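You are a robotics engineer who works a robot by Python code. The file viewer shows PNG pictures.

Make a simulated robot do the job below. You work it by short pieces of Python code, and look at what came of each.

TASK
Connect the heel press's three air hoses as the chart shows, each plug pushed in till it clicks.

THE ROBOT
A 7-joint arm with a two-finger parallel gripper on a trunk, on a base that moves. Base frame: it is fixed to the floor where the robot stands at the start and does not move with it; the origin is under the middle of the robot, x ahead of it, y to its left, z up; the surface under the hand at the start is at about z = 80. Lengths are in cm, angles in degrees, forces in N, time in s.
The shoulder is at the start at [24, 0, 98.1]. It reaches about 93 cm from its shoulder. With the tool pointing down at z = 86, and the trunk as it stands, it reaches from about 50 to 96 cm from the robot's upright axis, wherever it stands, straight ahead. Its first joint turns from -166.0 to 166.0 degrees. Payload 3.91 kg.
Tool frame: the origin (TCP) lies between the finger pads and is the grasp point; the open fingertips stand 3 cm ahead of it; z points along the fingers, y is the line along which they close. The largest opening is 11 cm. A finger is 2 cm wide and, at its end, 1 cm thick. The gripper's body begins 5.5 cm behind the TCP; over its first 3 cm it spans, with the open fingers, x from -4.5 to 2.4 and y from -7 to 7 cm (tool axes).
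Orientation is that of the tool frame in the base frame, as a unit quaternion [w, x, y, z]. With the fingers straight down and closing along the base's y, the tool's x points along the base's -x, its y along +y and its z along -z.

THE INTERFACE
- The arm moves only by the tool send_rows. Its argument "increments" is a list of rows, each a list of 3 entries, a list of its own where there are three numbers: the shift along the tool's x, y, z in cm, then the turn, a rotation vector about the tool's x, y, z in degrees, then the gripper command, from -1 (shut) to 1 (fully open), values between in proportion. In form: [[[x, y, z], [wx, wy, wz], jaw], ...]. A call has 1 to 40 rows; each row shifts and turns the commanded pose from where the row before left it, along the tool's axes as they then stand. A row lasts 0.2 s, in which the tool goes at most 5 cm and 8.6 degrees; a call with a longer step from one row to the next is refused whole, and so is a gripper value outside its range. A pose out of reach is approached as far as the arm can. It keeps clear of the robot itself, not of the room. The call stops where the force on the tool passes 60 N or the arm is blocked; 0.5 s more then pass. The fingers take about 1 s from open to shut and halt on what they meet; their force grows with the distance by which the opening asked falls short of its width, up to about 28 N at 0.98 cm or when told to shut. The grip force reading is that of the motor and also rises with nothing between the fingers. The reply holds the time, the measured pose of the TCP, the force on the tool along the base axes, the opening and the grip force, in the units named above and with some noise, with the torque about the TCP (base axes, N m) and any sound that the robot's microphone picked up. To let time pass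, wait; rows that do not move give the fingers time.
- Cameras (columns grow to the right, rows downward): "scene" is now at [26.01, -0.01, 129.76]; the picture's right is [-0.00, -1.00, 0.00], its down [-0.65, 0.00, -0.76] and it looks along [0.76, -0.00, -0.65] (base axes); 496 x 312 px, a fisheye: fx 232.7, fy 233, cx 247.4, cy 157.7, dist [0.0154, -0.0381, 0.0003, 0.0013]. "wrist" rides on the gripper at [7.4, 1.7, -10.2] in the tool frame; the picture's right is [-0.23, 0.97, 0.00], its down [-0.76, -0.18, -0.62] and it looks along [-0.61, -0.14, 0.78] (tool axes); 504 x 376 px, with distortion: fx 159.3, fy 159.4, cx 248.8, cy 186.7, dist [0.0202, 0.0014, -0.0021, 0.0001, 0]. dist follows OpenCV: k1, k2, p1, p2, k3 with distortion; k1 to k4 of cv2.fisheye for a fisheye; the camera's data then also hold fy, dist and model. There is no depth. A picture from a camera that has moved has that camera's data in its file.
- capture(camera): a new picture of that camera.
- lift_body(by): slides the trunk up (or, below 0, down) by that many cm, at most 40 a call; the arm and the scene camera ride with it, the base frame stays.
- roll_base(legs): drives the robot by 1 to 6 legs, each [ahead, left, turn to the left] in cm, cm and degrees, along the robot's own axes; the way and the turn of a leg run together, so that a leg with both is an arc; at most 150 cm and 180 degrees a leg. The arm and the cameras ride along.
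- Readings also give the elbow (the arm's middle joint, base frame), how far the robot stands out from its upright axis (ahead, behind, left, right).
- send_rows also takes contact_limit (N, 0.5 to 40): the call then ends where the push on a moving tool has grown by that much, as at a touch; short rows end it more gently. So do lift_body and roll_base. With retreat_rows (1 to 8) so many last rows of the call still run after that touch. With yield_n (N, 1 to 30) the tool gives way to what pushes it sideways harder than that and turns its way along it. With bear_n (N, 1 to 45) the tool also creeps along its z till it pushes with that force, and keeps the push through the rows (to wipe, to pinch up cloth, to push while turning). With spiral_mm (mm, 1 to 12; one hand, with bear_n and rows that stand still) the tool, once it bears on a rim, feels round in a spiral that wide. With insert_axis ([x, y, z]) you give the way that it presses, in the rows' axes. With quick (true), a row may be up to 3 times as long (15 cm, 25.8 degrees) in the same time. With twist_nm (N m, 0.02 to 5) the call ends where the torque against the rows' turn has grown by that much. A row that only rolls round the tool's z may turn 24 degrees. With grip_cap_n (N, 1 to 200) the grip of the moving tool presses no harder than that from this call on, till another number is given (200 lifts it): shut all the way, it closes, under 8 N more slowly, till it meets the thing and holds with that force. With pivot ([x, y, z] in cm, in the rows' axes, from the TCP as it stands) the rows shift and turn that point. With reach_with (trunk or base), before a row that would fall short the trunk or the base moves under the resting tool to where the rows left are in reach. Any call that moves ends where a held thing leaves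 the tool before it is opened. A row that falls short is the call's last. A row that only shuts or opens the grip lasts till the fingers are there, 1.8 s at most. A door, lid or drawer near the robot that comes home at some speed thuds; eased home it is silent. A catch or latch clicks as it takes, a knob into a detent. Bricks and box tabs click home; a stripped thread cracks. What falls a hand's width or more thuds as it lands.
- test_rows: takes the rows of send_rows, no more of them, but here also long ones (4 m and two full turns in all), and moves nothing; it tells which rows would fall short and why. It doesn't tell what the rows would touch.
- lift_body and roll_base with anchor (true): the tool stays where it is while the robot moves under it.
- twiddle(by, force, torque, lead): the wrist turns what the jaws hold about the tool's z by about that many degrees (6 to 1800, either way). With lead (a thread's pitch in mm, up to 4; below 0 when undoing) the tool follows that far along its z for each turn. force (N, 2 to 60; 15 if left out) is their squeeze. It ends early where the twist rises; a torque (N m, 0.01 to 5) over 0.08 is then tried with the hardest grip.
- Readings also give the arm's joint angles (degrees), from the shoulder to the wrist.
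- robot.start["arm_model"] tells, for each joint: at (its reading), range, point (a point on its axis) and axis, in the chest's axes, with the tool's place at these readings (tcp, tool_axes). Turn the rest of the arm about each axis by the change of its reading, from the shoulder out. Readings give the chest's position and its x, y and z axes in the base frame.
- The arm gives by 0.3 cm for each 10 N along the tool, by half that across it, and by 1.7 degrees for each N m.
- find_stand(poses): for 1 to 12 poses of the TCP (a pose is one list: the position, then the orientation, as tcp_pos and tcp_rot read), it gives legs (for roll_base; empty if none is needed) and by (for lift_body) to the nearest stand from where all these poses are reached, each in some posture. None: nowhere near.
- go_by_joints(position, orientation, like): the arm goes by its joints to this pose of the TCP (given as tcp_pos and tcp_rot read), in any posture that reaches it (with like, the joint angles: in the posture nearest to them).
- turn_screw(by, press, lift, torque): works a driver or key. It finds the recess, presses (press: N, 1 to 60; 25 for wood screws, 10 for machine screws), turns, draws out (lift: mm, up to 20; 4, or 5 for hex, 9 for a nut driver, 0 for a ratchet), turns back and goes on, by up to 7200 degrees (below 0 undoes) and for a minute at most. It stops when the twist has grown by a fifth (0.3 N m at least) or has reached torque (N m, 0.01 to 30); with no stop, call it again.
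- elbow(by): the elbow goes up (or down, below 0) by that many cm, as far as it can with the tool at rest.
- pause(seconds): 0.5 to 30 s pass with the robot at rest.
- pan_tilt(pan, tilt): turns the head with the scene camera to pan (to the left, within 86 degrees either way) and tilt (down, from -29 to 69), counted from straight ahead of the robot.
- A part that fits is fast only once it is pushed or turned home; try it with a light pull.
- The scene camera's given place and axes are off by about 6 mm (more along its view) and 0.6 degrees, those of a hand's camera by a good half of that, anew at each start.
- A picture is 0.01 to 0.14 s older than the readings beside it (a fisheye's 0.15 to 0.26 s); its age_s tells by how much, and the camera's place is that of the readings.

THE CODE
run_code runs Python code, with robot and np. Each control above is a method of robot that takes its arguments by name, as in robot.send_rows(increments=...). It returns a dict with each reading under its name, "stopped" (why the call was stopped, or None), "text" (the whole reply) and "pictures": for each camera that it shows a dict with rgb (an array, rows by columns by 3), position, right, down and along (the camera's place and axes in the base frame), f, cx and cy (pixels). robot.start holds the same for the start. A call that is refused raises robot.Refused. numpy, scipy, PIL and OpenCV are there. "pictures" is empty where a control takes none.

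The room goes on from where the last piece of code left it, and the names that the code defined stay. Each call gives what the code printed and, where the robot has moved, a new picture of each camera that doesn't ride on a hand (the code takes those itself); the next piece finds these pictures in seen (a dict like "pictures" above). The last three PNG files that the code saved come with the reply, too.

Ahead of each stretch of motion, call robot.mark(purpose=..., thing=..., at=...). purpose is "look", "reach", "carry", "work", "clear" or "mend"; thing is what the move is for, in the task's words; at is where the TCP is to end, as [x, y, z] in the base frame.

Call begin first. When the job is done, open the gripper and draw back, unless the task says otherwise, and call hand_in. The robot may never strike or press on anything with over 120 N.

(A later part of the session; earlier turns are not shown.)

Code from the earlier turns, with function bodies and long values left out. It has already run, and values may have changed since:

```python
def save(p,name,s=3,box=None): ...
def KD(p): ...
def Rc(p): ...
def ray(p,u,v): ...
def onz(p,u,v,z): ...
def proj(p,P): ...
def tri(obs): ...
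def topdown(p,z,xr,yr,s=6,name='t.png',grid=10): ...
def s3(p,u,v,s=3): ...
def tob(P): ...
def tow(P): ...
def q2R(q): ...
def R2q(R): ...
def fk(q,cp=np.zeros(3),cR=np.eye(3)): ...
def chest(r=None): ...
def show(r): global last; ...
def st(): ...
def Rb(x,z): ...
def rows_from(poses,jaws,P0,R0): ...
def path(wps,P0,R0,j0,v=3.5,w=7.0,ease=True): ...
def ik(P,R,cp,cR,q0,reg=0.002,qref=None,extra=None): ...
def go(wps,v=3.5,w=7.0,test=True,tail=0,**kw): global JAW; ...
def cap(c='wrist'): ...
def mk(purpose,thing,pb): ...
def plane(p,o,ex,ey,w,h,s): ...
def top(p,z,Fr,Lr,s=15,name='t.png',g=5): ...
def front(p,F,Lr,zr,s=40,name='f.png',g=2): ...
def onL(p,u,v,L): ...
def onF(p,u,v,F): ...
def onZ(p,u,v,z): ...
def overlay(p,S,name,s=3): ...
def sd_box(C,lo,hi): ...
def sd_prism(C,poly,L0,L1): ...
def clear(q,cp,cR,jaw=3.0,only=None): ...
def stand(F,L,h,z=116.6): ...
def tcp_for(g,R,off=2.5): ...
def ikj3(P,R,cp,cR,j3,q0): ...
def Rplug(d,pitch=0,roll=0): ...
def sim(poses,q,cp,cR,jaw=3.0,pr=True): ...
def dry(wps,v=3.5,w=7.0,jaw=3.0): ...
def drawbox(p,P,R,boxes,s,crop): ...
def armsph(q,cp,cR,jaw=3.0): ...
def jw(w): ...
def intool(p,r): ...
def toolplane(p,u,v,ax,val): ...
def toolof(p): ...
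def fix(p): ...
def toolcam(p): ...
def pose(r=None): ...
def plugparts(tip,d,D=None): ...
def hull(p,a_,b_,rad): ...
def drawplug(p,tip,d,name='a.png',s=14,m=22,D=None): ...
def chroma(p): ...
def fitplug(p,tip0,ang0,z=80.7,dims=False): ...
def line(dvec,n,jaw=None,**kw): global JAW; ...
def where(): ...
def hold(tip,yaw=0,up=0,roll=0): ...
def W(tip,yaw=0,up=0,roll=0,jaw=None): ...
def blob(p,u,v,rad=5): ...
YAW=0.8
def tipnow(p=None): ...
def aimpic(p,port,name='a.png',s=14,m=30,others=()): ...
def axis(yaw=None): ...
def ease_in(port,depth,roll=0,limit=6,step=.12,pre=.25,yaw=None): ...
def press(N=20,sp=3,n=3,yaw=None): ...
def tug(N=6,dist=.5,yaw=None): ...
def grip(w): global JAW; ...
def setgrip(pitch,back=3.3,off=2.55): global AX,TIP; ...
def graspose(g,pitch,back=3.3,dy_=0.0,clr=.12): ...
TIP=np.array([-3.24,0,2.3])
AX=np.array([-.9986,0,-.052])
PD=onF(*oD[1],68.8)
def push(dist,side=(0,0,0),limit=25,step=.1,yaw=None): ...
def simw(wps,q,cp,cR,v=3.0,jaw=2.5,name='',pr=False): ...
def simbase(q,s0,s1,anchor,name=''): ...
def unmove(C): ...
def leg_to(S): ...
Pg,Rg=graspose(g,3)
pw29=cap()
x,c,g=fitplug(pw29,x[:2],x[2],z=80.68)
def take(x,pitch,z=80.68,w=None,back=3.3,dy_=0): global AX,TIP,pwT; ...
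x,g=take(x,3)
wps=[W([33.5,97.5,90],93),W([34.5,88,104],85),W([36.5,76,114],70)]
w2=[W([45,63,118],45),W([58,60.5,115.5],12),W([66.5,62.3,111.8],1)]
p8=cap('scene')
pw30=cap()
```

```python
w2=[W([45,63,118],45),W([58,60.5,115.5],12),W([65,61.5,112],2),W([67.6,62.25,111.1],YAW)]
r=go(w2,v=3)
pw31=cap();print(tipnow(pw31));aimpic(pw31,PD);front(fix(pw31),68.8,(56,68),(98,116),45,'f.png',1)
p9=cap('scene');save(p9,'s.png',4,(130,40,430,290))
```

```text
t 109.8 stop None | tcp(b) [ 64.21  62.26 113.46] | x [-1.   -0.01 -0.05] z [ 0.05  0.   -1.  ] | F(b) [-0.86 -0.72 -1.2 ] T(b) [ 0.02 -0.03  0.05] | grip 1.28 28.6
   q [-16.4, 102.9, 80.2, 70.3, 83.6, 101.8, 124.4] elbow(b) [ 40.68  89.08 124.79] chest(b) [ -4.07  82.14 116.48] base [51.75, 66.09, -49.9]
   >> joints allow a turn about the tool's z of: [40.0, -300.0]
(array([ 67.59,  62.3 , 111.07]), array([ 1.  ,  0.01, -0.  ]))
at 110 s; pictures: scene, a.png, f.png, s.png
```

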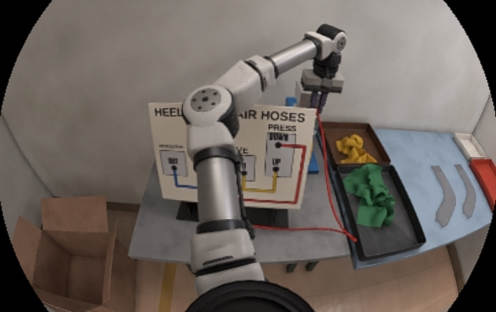

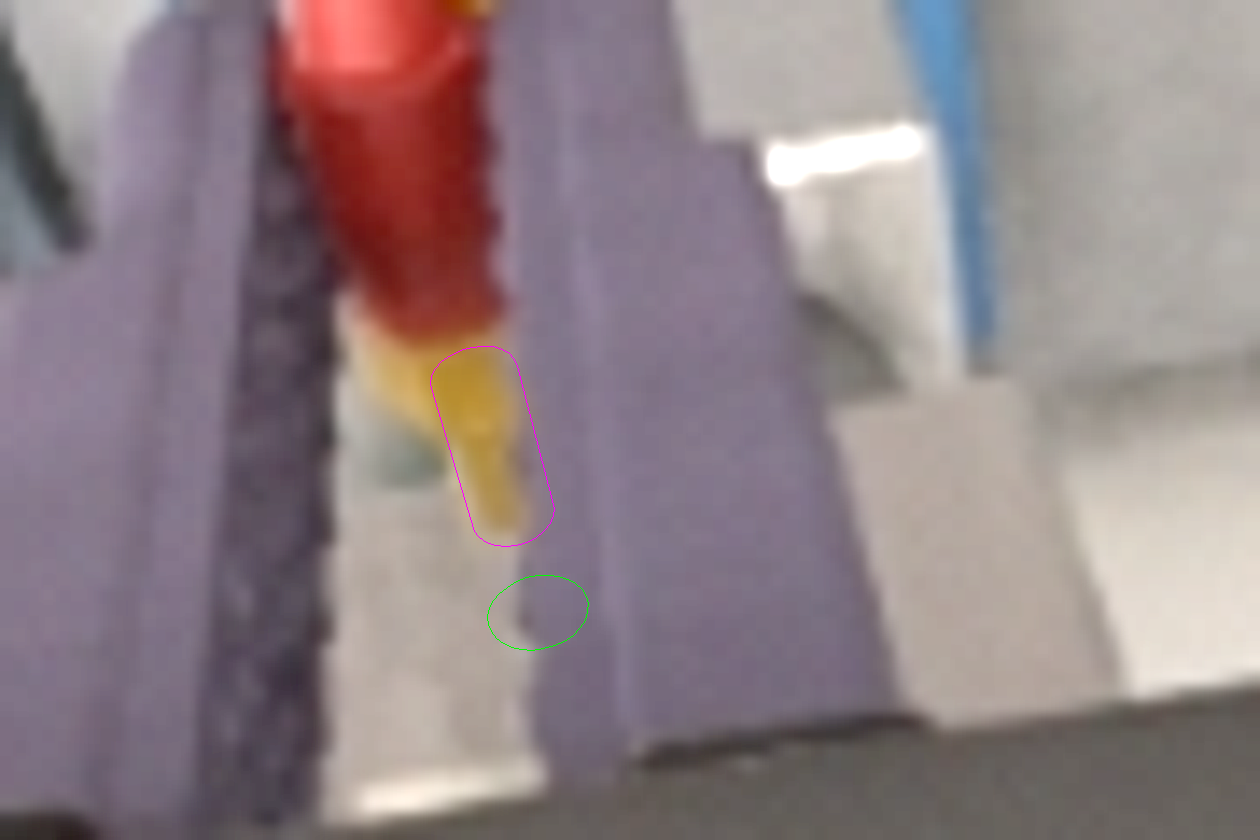

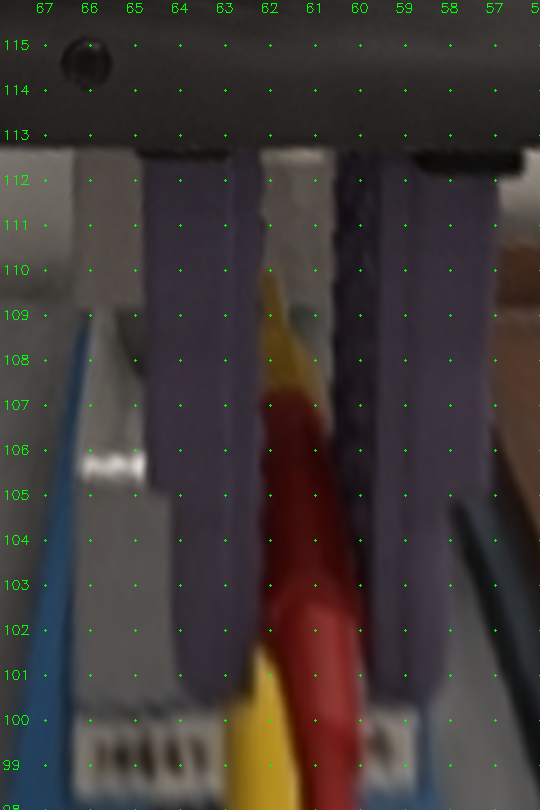

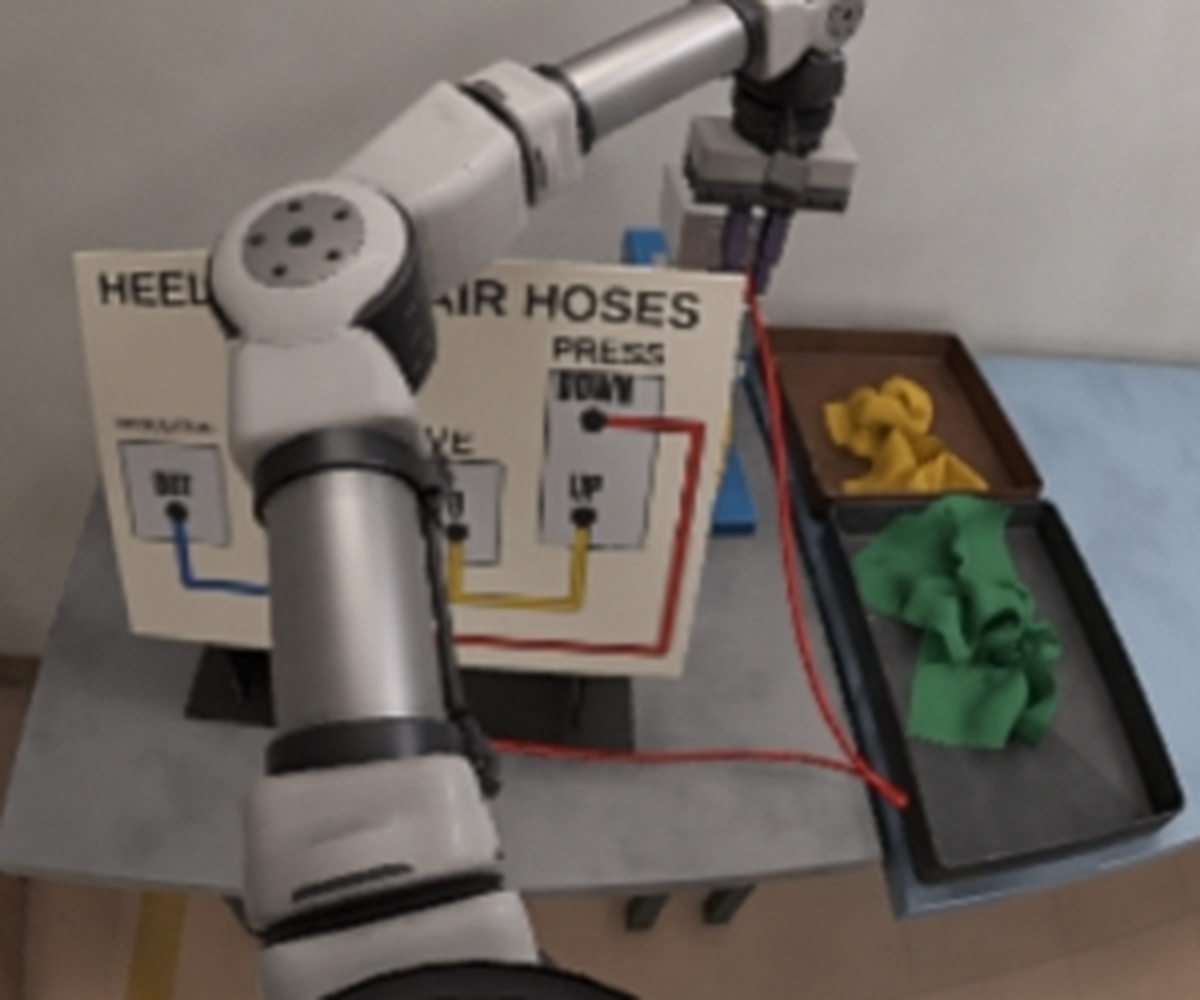

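```python
PD=np.array([68.8,62.48,111.12])
mk('work','red air hose plug into press port DOWN',hold(PD+axis()*1.4,YAW)[0])
r=ease_in(PD,1.7,0,limit=9)
pw32=cap();aimpic(pw32,PD)
```

```text
t 114.5 stop stopped in row 20: the force on the tool changed by as much as was asked; the commanded pose now lies on the row's line, as far along as the tool got | tcp(b) [ 66.28  62.44 113.37] | x [-1.   -0.02 -0.05] z [ 0.05  0.   -1.  ] | F(b) [-0.14  0.77  0.  ] T(b) [ 0.01 -0.02  0.06] | grip 1.28 28.4
   q [-13.7, 102.9, 81.4, 63.5, 84.5, 101.8, 128.0] elbow(b) [ 40.72  87.26 124.72] chest(b) [ -4.08  82.13 116.48] base [51.75, 66.08, -49.9]
   >> joints allow a turn about the tool's z of: [40.0, -300.0]
   >> stopped in row 20: the force on the tool changed by as much as was asked; the commanded pose now lies on the row's line, as far along as the tool got
   tip (array([ 69.71,  62.48, 110.9 ]), array([ 1.  ,  0.02, -0.01]))
at 114 s; pictures: scene, a.png
```

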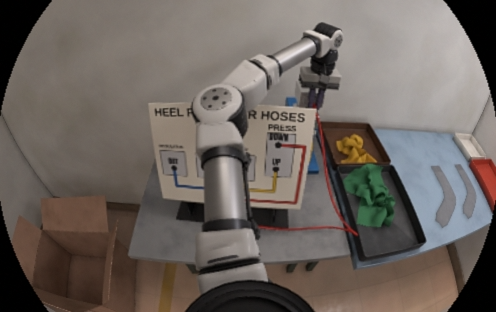

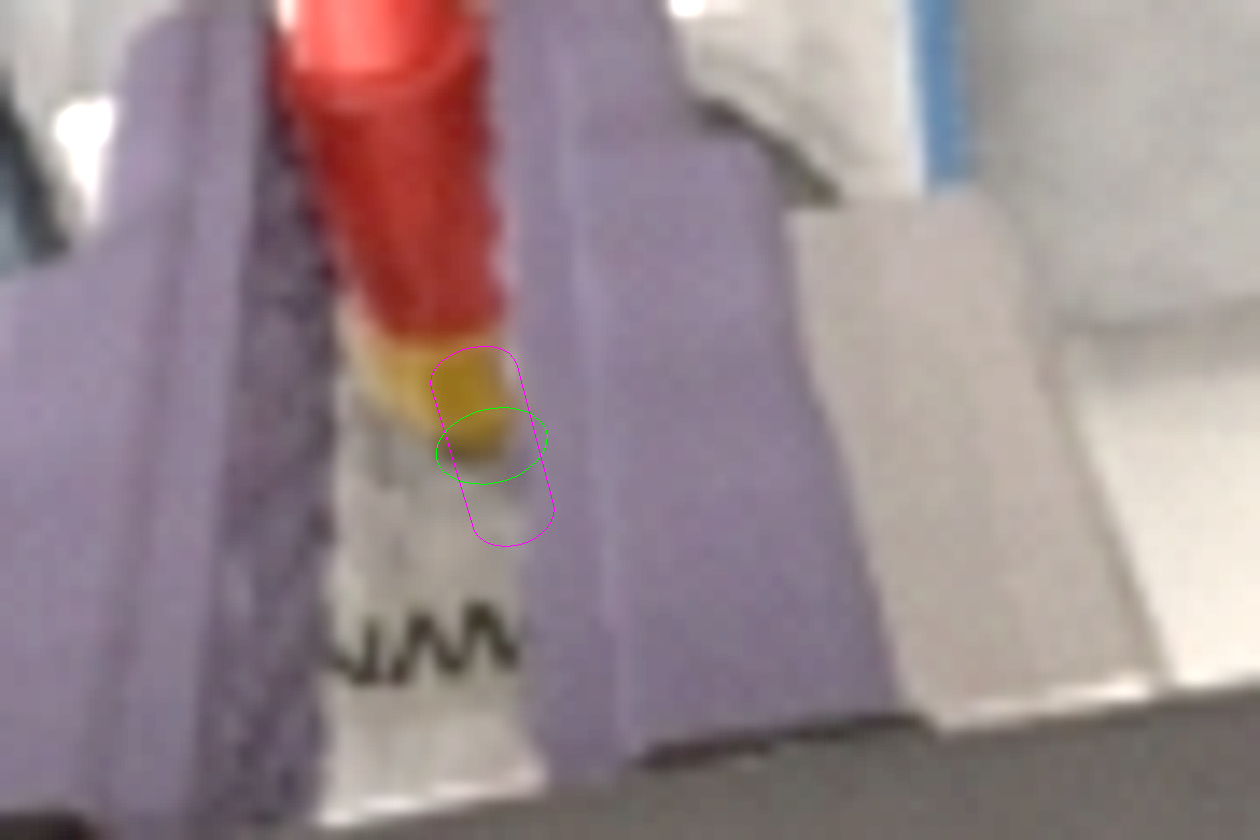

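```python
def home_and_tug(limit=23):
    r=push(2.1,limit=limit,step=.14)
    if 'snap' in r['text'] or 'click' in r['text']:
        f=float(-tob(r['ft_force'])[0]);t0=tipnow()[0];r=line(-axis()*1.0,14,contact_limit=7+max(0,min(f,6)));print('moved',tipnow()[0]-t0);return True
    return False
ok=home_and_tug();print(ok)
pw33=cap();aimpic(pw33,PD)
```

```text
t 117.2 stop stopped in row 11: the force on the tool changed by as much as was asked; the commanded pose now lies on the row's line, as far along as the tool got | tcp(b) [ 66.94  62.4  113.22] | x [-1.   -0.01 -0.04] z [ 0.04  0.01 -1.  ] | F(b) [-4.16  1.25 -0.1 ] T(b) [0.09 0.08 0.01] | grip 1.28 28.2
   q [-12.6, 103.0, 81.7, 60.9, 84.6, 102.1, 129.8] elbow(b) [ 40.91  86.58 124.99] chest(b) [ -4.08  82.14 116.48] base [51.75, 66.07, -49.9]
   >> joints allow a turn about the tool's z of: [40.0, -300.0]
   >> heard: snap
   >> stopped in row 11: the force on the tool changed by as much as was asked; the commanded pose now lies on the row's line, as far along as the tool got
   tip (array([ 70.34,  62.48, 110.81]), array([ 1.  ,  0.02, -0.02]))
t 119.7 stop stopped in row 10: the force on the tool changed by as much as was asked; the commanded pose now lies on the row's line, as far along as the tool got | tcp(b) [ 66.86  62.5  113.26] | x [-1.   -0.02 -0.07] z [ 0.07 -0.   -1.  ] | F(b) [ 2.16 -0.37 -1.7 ] T(b) [-0.02 -0.02  0.06] | grip 1.28 28.1
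   q [-13.9, 102.9, 81.4, 63.4, 85.0, 100.8, 128.6] elbow(b) [ 40.83  87.82 124.92] chest(b) [ -4.05  82.14 116.47] base [51.75, 66.59, -50.0]
   >> joints allow a turn about the tool's z of: [40.0, -300.0]
   >> stopped in row 10: the force on the tool changed by as much as was asked; the commanded pose now lies on the row's line, as far along as the tool got
moved [0.13 0.07 0.05]
True
at 120 s; pictures: scene, a.png
```

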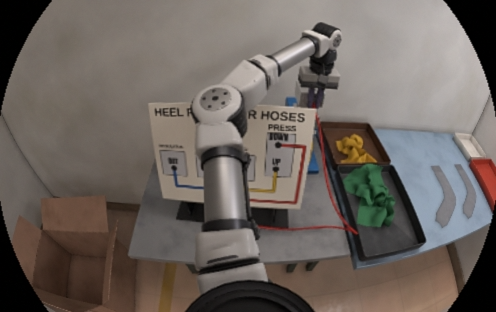

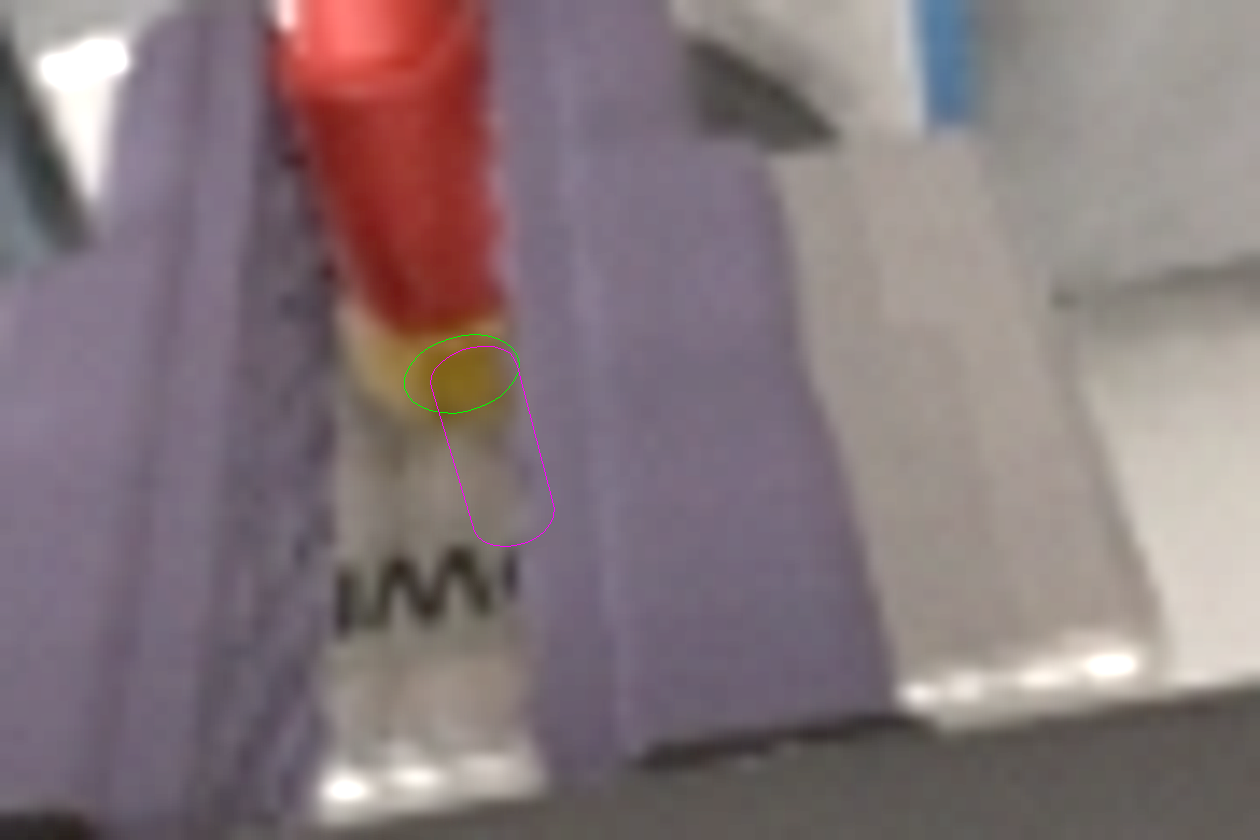

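```python
P,R=pose();Pb=tob(P)
print(onZ(p8,297/4+130-.4,770/4+40-.4,80.7))
wps=[(Pb+[-.3,0,5],Rplug([1,0,0],3),None),([55,61,121.5],Rplug([1,.1,0],3),None),([39,76,116],Rplug([.6,1,0],3),None),([36.5,89,98],Rplug([0,1,0],3),None)]
o=dry(wps)
mk('clear','red air hose plug in press port DOWN',wps[0][0])
grip(2.9)
mk('reach','other plug of the red air hose',[39,93,83.2])
r=go(wps)
pw34=cap();save(pw34,'w.png',3);top(fix(pw34),80.7,(28,50),(72,112),30,'t.png',2)
p10=cap('scene');save(p10,'s.png',4,(130,40,430,290))
```

```text
[40.75 96.3  80.7 ]
0 [ 66.89  62.49 114.84] [-13. 104.  81.  61.  84. 102. 130.] (6.1, 'fo', 'chart') (6.3, 'bo', 'pblk') err 0.0
3 [ 62.27  61.82 120.5 ] [-15. 109.  77.  67.  80. 107. 122.] (10.2, 'fo', 'chart') (9.6, 'bo', 'chart') err 0.0
6 [ 52.02  61.59 121.35] [-24. 110.  71.  90.  72. 107.  95.] (12.8, 'el', 'chart') (7.9, 'bo', 'chart') err 0.0
9 [ 44.5   67.22 119.66] [-38. 110.  67. 110.  65. 104.  67.] (16.6, 'el', 'chart') (6.6, 'bo', 'chart') err 0.0
12 [ 39.5   74.71 116.7 ] [-54. 109.  64. 124.  62. 101.  48.] (18.1, 'wr', 'chart') (7.1, 'bo', 'chart') err 0.0
15 [ 37.63  80.74 111.45] [-66. 105.  67. 133.  66.  98.  39.] (15.4, 'wr', 'chart') (7.9, 'bo', 'chart') err 0.0
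18 [ 36.59  86.77 102.02] [-77.  98.  81. 140.  80.  92.  32.] (11.9, 'wr', 'chart') (7.0, 'bo', 'chart') err 0.0
20 [36.5 89.  98. ] [-81.  95.  88. 140.  87.  90.  31.] (10.8, 'wr', 'chart') (5.8, 'bo', 'chart') err 0.0
min (6.1, 'fo', 'chart') (5.8, 'bo', 'chart')
21 rows; every row is in reach
t 120.5 stop None | tcp(b) [ 66.77  62.48 113.52] | x [-1.   -0.02 -0.06] z [ 0.06 -0.   -1.  ] | F(b) [1.93 0.61 0.6 ] T(b) [-0.03 -0.01  0.  ] | grip 2.85 0.1
   q [-13.6, 102.9, 81.3, 62.8, 84.6, 101.2, 128.8] elbow(b) [ 40.82  87.3  124.92] chest(b) [ -4.09  82.13 116.48] base [51.75, 66.58, -50.0]
   >> mean force: [0.87, -1.17, -1.22]
   >> joints allow a turn about the tool's z of: [40.0, -300.0]
t 125.1 stop None | tcp(b) [36.76 89.17 97.9 ] | x [-0.01 -1.   -0.06] z [ 0.01  0.06 -1.  ] | F(b) [-0.22 -0.73  0.1 ] T(b) [0.01 0.01 0.01] | grip 2.85 0.1
   q [-80.6, 96.0, 88.3, 140.1, 86.7, 89.0, 31.1] elbow(b) [ 15.04 117.16 120.47] chest(b) [ -4.07  82.14 116.48] base [51.76, 66.58, -50.0]
   >> joints allow a turn about the tool's z of: [140.0, -200.0]
at 125 s; pictures: scene, w.png, t.png, s.png
```

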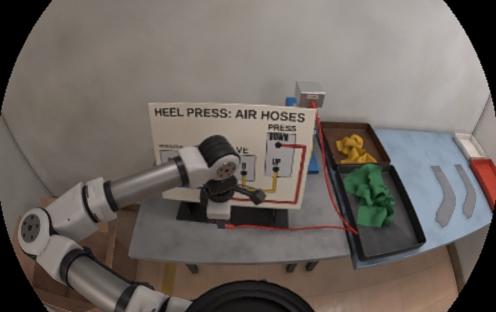

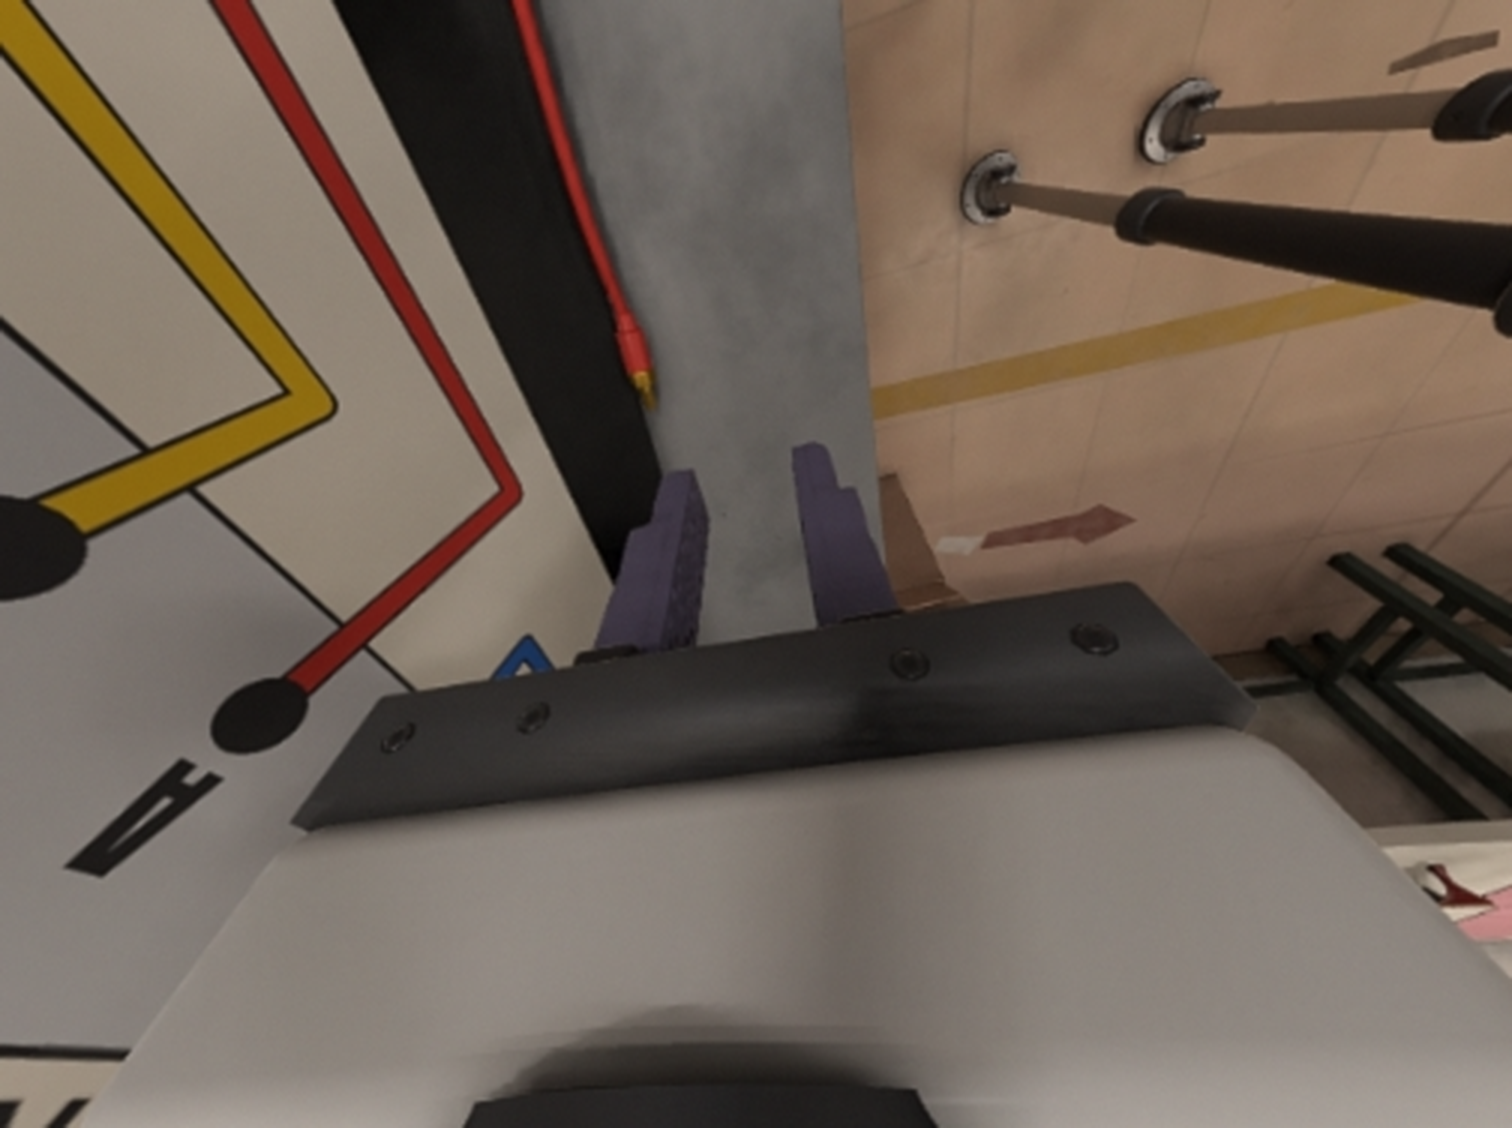

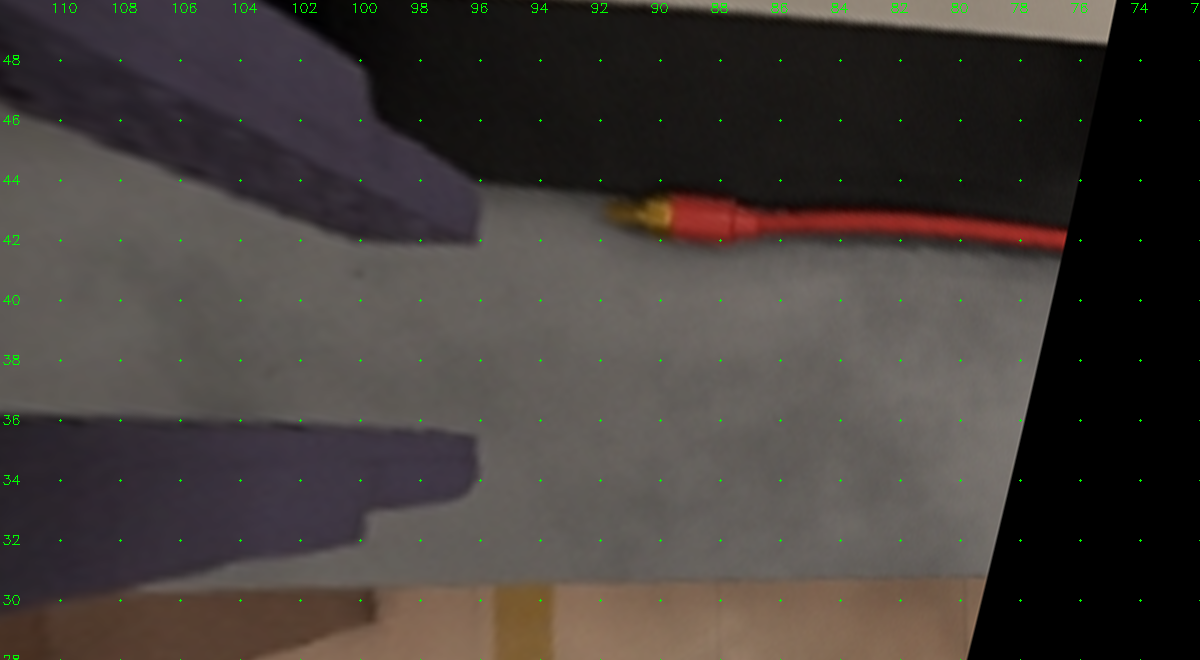

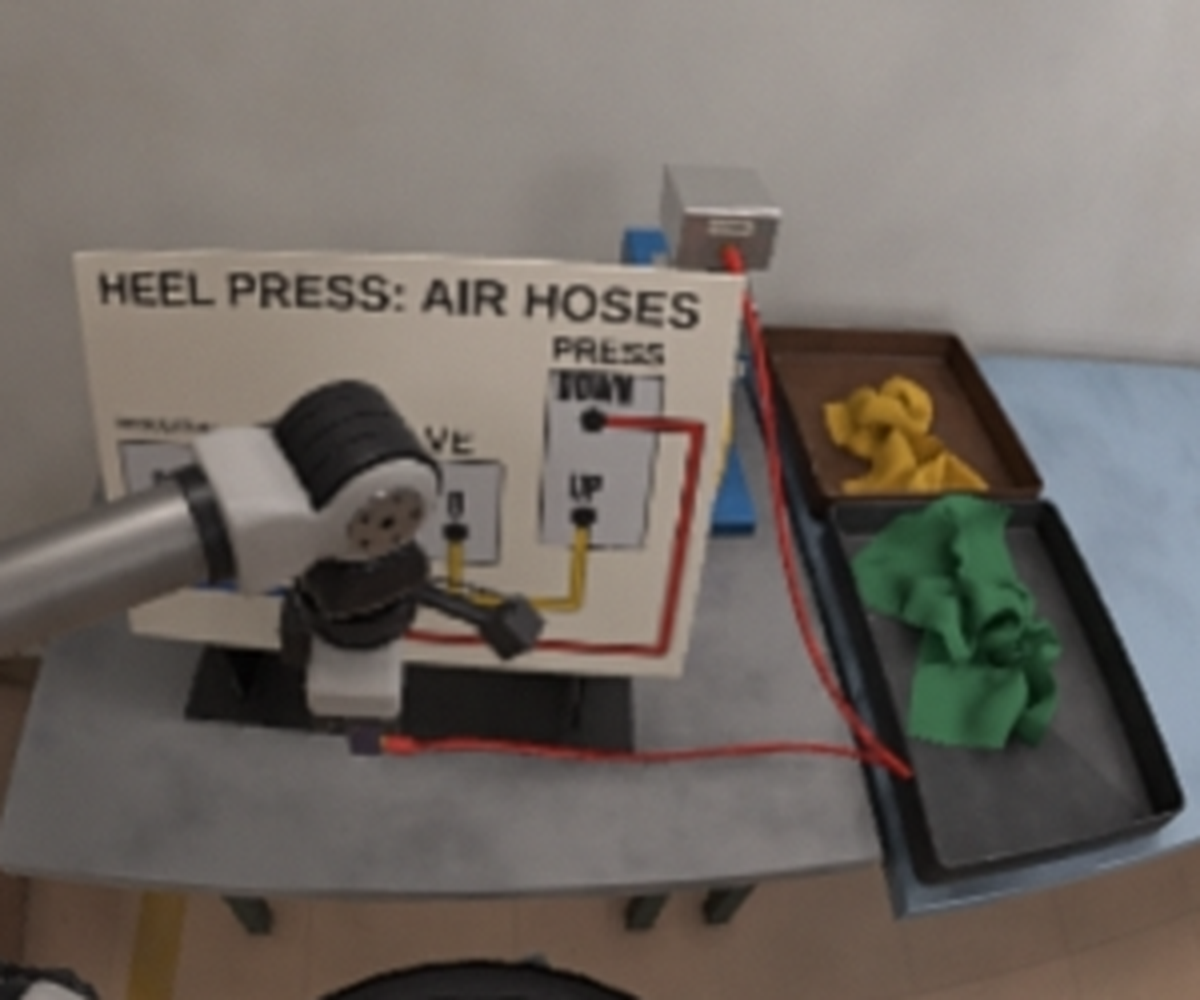

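```python
q34=fix(pw34)
x,c,g=fitplug(pw34,(42.9,91.8),87,z=80.68);print(x,c)
print('chart edge',[onZ(*s3(q34,*uv),90.8) for uv in[(334,0),(470,287),(612,582)]],'plate',[onZ(*s3(q34,*uv),80.5) for uv in[(661,466),(647,412)]])
dr=tob(g[1]);gp=tob(g[0])-3.3*dr;lr=np.cross([0,0,1],dr)
Rw=Rplug(dr,2,4.0)     # leans to the plug's left = toward the robot
def widepose(w,inner,ztip,R):
    "TCP with the rear finger's inner tip edge 'inner' cm behind the plug's axis, at height ztip"
    e=gp-lr*inner;e[2]=ztip;return tob(tow(e)-R@np.array([0,-w/2,3.0]))
Pw=widepose(9,-.6,83.5,Rw);print(Pw,widepose(9,.85,80.85,Rw))
r=go([(Pw,Rw,jw(9))],v=2.5,tail=1)
pw35=cap();save(pw35,'w.png',3);top(fix(pw35),80.7,(34,50),(78,100),50,'t.png',1);where()
p11=cap('scene');save(p11,'s.png',9,(170,160,290,260))
```

```text
[42.95 91.69 85.39] 8.456801476250407
chart edge [array([43.36, 77.51, 90.8 ]), array([43.92, 83.02, 90.8 ]), array([44.95, 95.63, 90.8 ])] plate [array([43.82, 95.59, 80.5 ]), array([43.36, 92.  , 80.5 ])]
[37.4  88.72 86.18] [38.84 88.6  83.53]
t 126.9 stop None | tcp(b) [37.15 88.71 86.16] | x [-0.08 -1.   -0.04] z [ 0.07  0.04 -1.  ] | F(b) [-0.24 -0.45  0.7 ] T(b) [-0.01  0.02  0.02] | grip 9.0 0.0
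   q [-79.5, 87.0, 109.1, 138.5, 111.0, 79.9, 33.1] elbow(b) [ 15.8  116.86 113.85] chest(b) [ -4.01  82.14 117.03] base [51.76, 66.58, -50.0]
   >> joints allow a turn about the tool's z of: [150.0, -220.0]
   cam-derived tcp [37.21 88.78 86.11] x [-0.076, -0.996, -0.042] z [0.066, 0.037, -0.997]
at 127 s; pictures: scene, w.png, t.png, s.png
```

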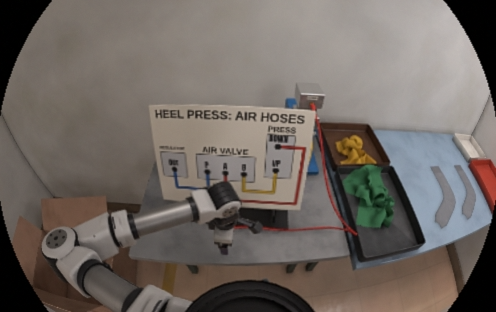

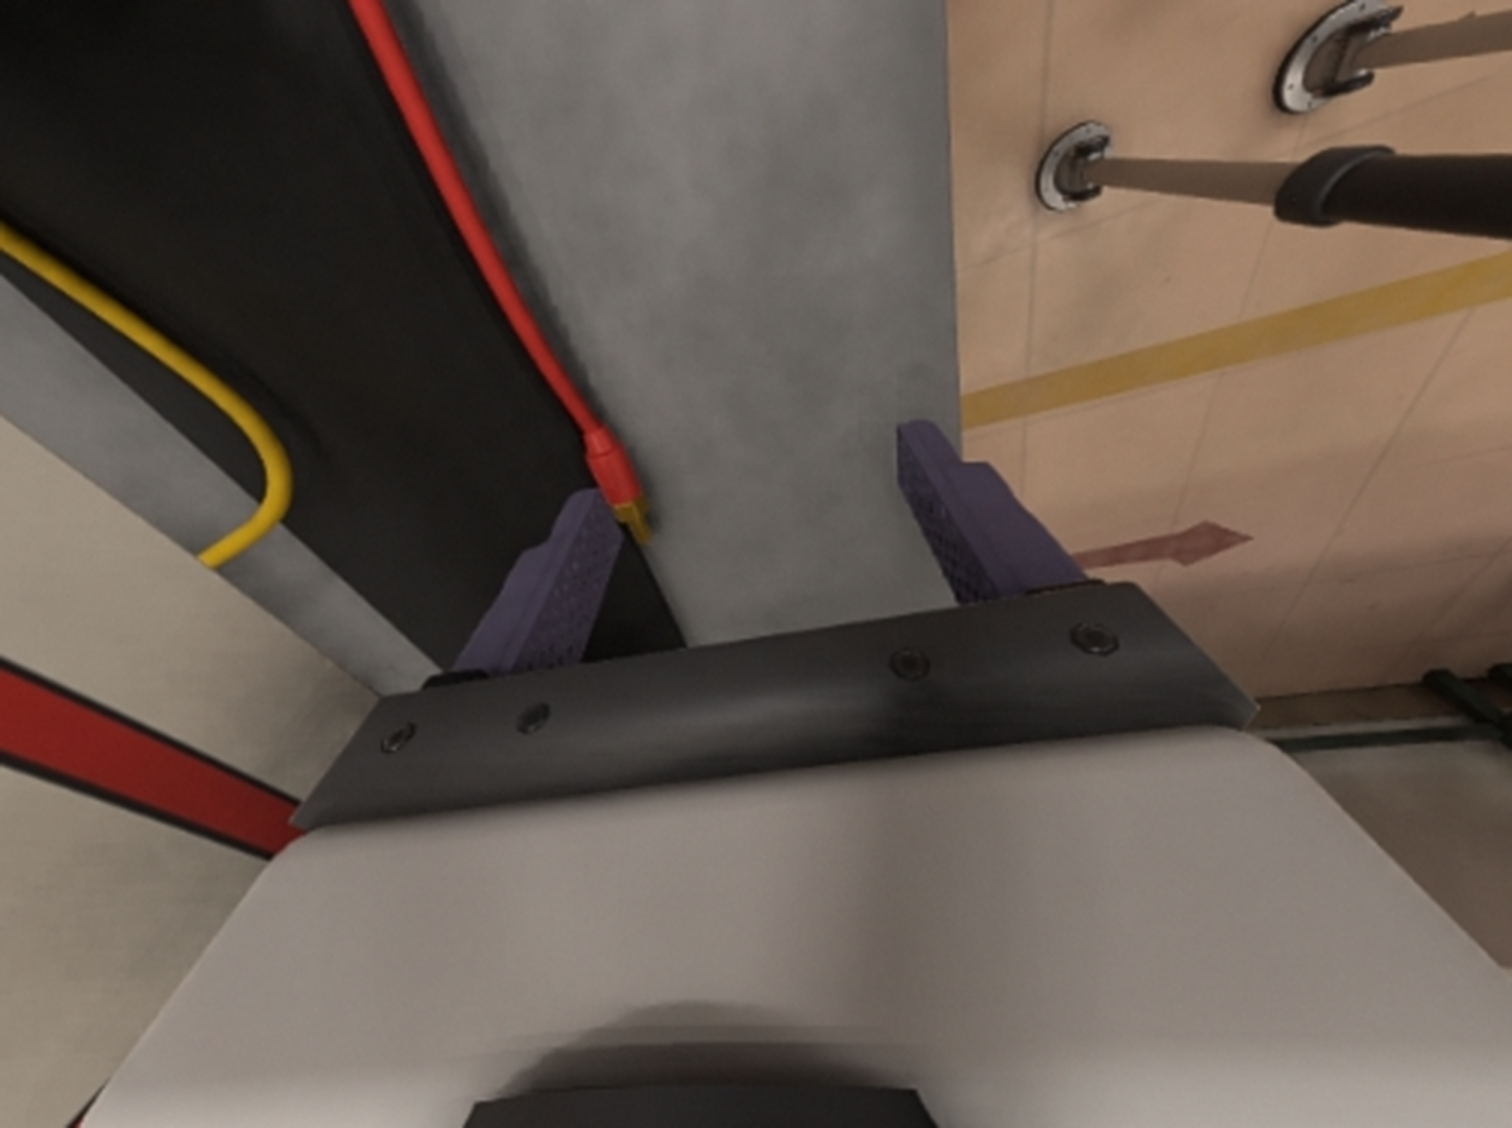

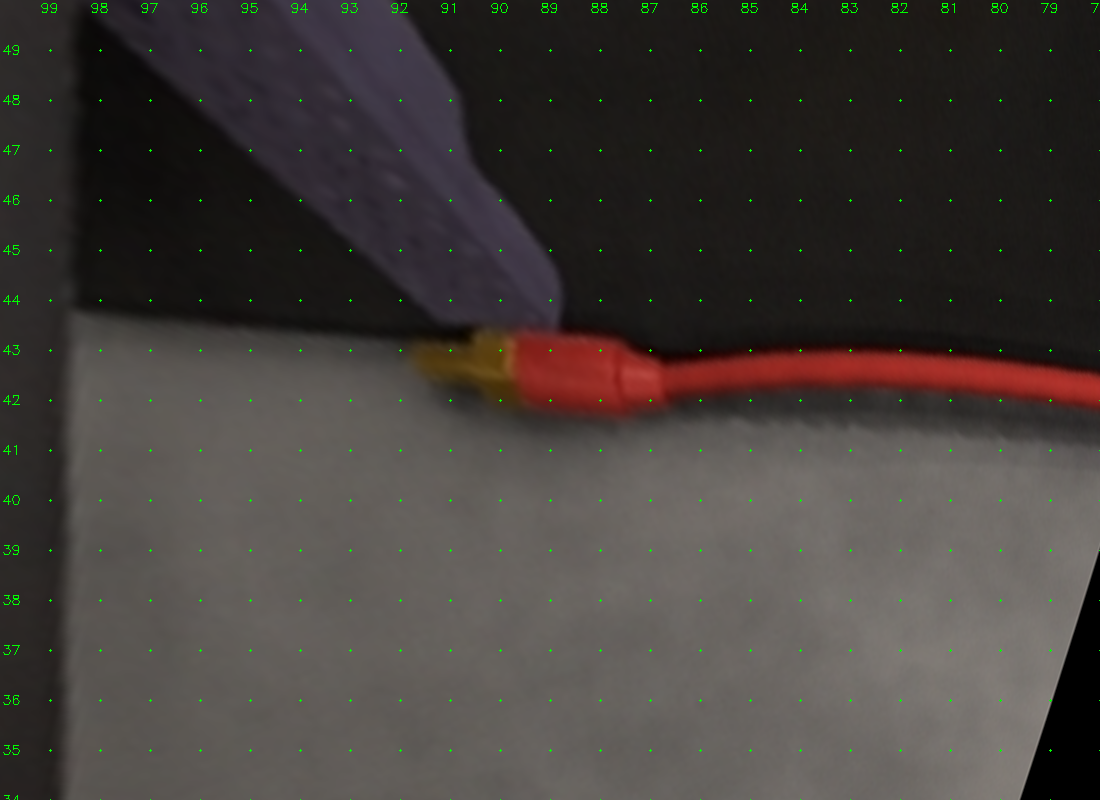

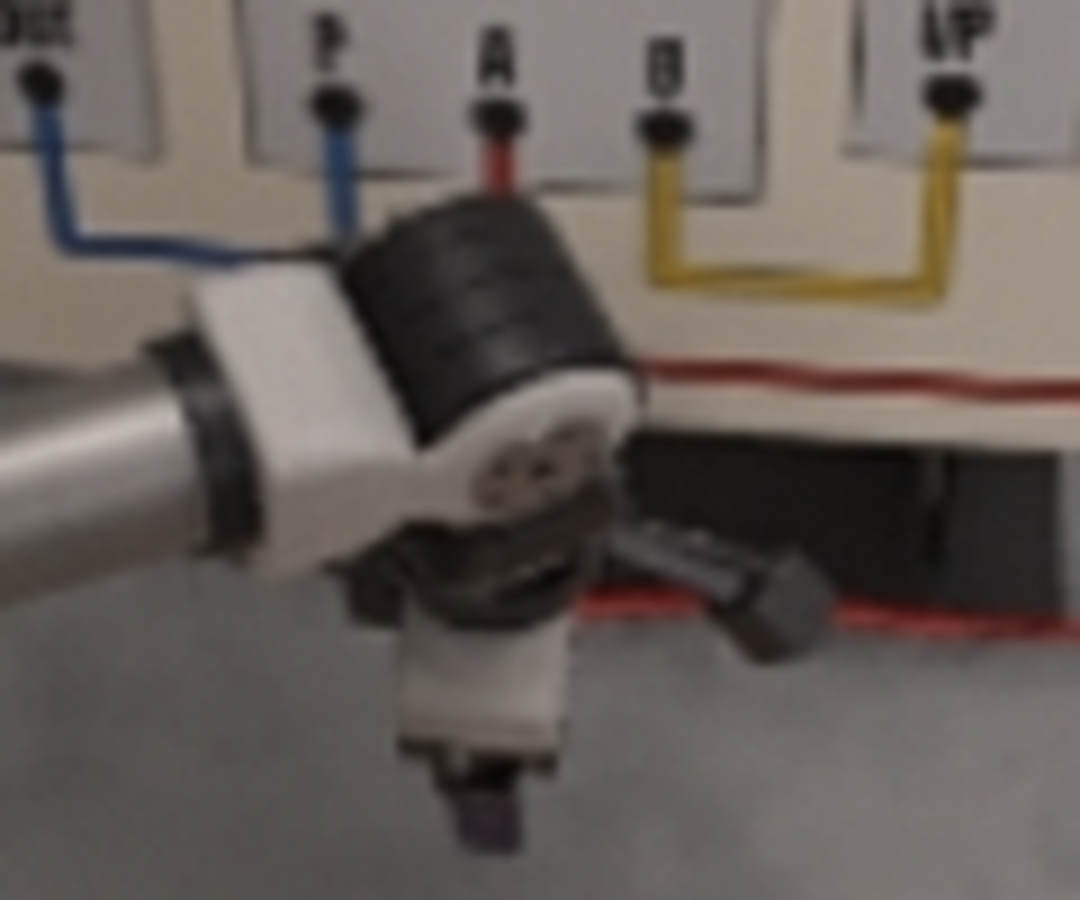

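```python
q35=fix(pw35)
for z in(80.68,81.0,81.3): print(z,fitplug(pw34,(42.9,91.7),86,z=z)[:2],fitplug(pw35,(42.8,91.6),86,z=z)[:2])
def pl(p,a_,b_):
    n=np.cross(tob(ray(*s3(p,*a_))),tob(ray(*s3(p,*b_))));n/=np.linalg.norm(n);return n,n@tob(p['position'])
def edge(p1_,p2_,L):
    return np.linalg.solve(np.array([p1_[0],p2_[0],[0,1,0]]),[p1_[1],p2_[1],L])
print('chart edge',edge(pl(q34,(334,0),(612,582)),pl(q35,(0,415),(380,697)),88.5))
print('plate top edge',edge(pl(q34,(661,466),(647,412)),pl(q35,(686,645),(645,555)),94))
save(pw35,'a.png',14,(175,115,245,220))
```

```text
80.68 (array([42.95, 91.7 , 85.42]), np.float64(8.609249749602801)) (array([42.77, 91.64, 85.77]), np.float64(13.459226363537962))
81.0 (array([42.86, 91.6 , 85.38]), np.float64(9.517120764790686)) (array([42.6 , 91.5 , 85.66]), np.float64(16.69369952619225))
81.3 (array([42.78, 91.51, 85.29]), np.float64(10.721834174929182)) (array([42.45, 91.35, 85.29]), np.float64(20.677762361954926))
chart edge [44.52 88.5  90.43]
plate top edge [43.8  94.   79.79]
at 127 s; pictures: a.png
```

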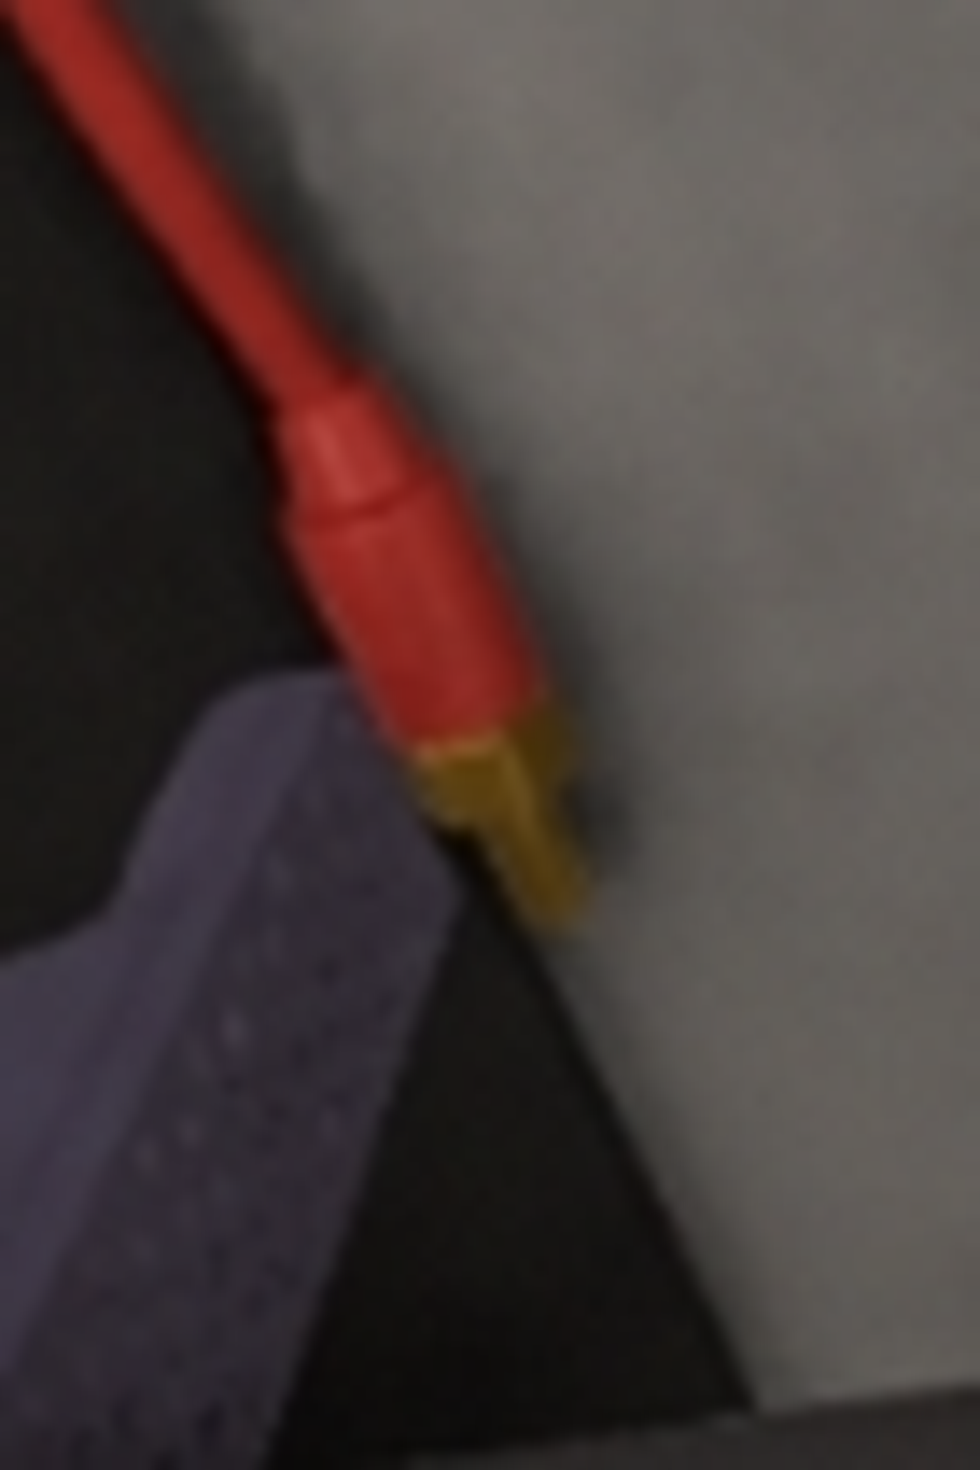

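```python
dr=np.array([np.cos(np.radians(85.6)),np.sin(np.radians(85.6)),0]);lr=np.cross([0,0,1],dr);gp=np.array([42.85,91.66,80.68])-3.4*dr
Rw=Rplug(dr,2,3.6)
mk('reach','other plug of the red air hose',widepose(9,.88,80.8,Rw))
r=go([(widepose(9,.6,82.2,Rw),Rw,None),(widepose(9,.9,81.6,Rw),Rw,None),(widepose(9,.9,80.8,Rw),Rw,None)],v=.6,contact_limit=5)
Pc,R=where();pw36=cap();save(pw36,'a.png',6,(130,90,330,240))
print('rear tip edge',tob(tow(Pc)+R@[0,-4.5,3]),'front',tob(tow(Pc)+R@[0,5,3]))
```

```text
t 129.5 stop None | tcp(b) [38.94 88.5  83.62] | x [-0.08 -1.   -0.04] z [ 0.07  0.03 -1.  ] | F(b) [-0.03  0.28 -0.4 ] T(b) [ 0.01 -0.02 -0.03] | grip 9.0 0.1
   q [-77.0, 84.9, 111.7, 134.2, 113.5, 77.9, 33.8] elbow(b) [ 17.   116.7  112.39] chest(b) [ -4.    82.13 117.03] base [51.76, 66.58, -50.0]
   >> joints allow a turn about the tool's z of: [150.0, -230.0]
   cam-derived tcp [39.02 88.4  83.74] x [-0.078, -0.996, -0.033] z [0.068, 0.027, -0.997]
rear tip edge [43.7  88.12 81.05] front [34.26 88.88 80.42]
at 130 s; pictures: scene, a.png
```

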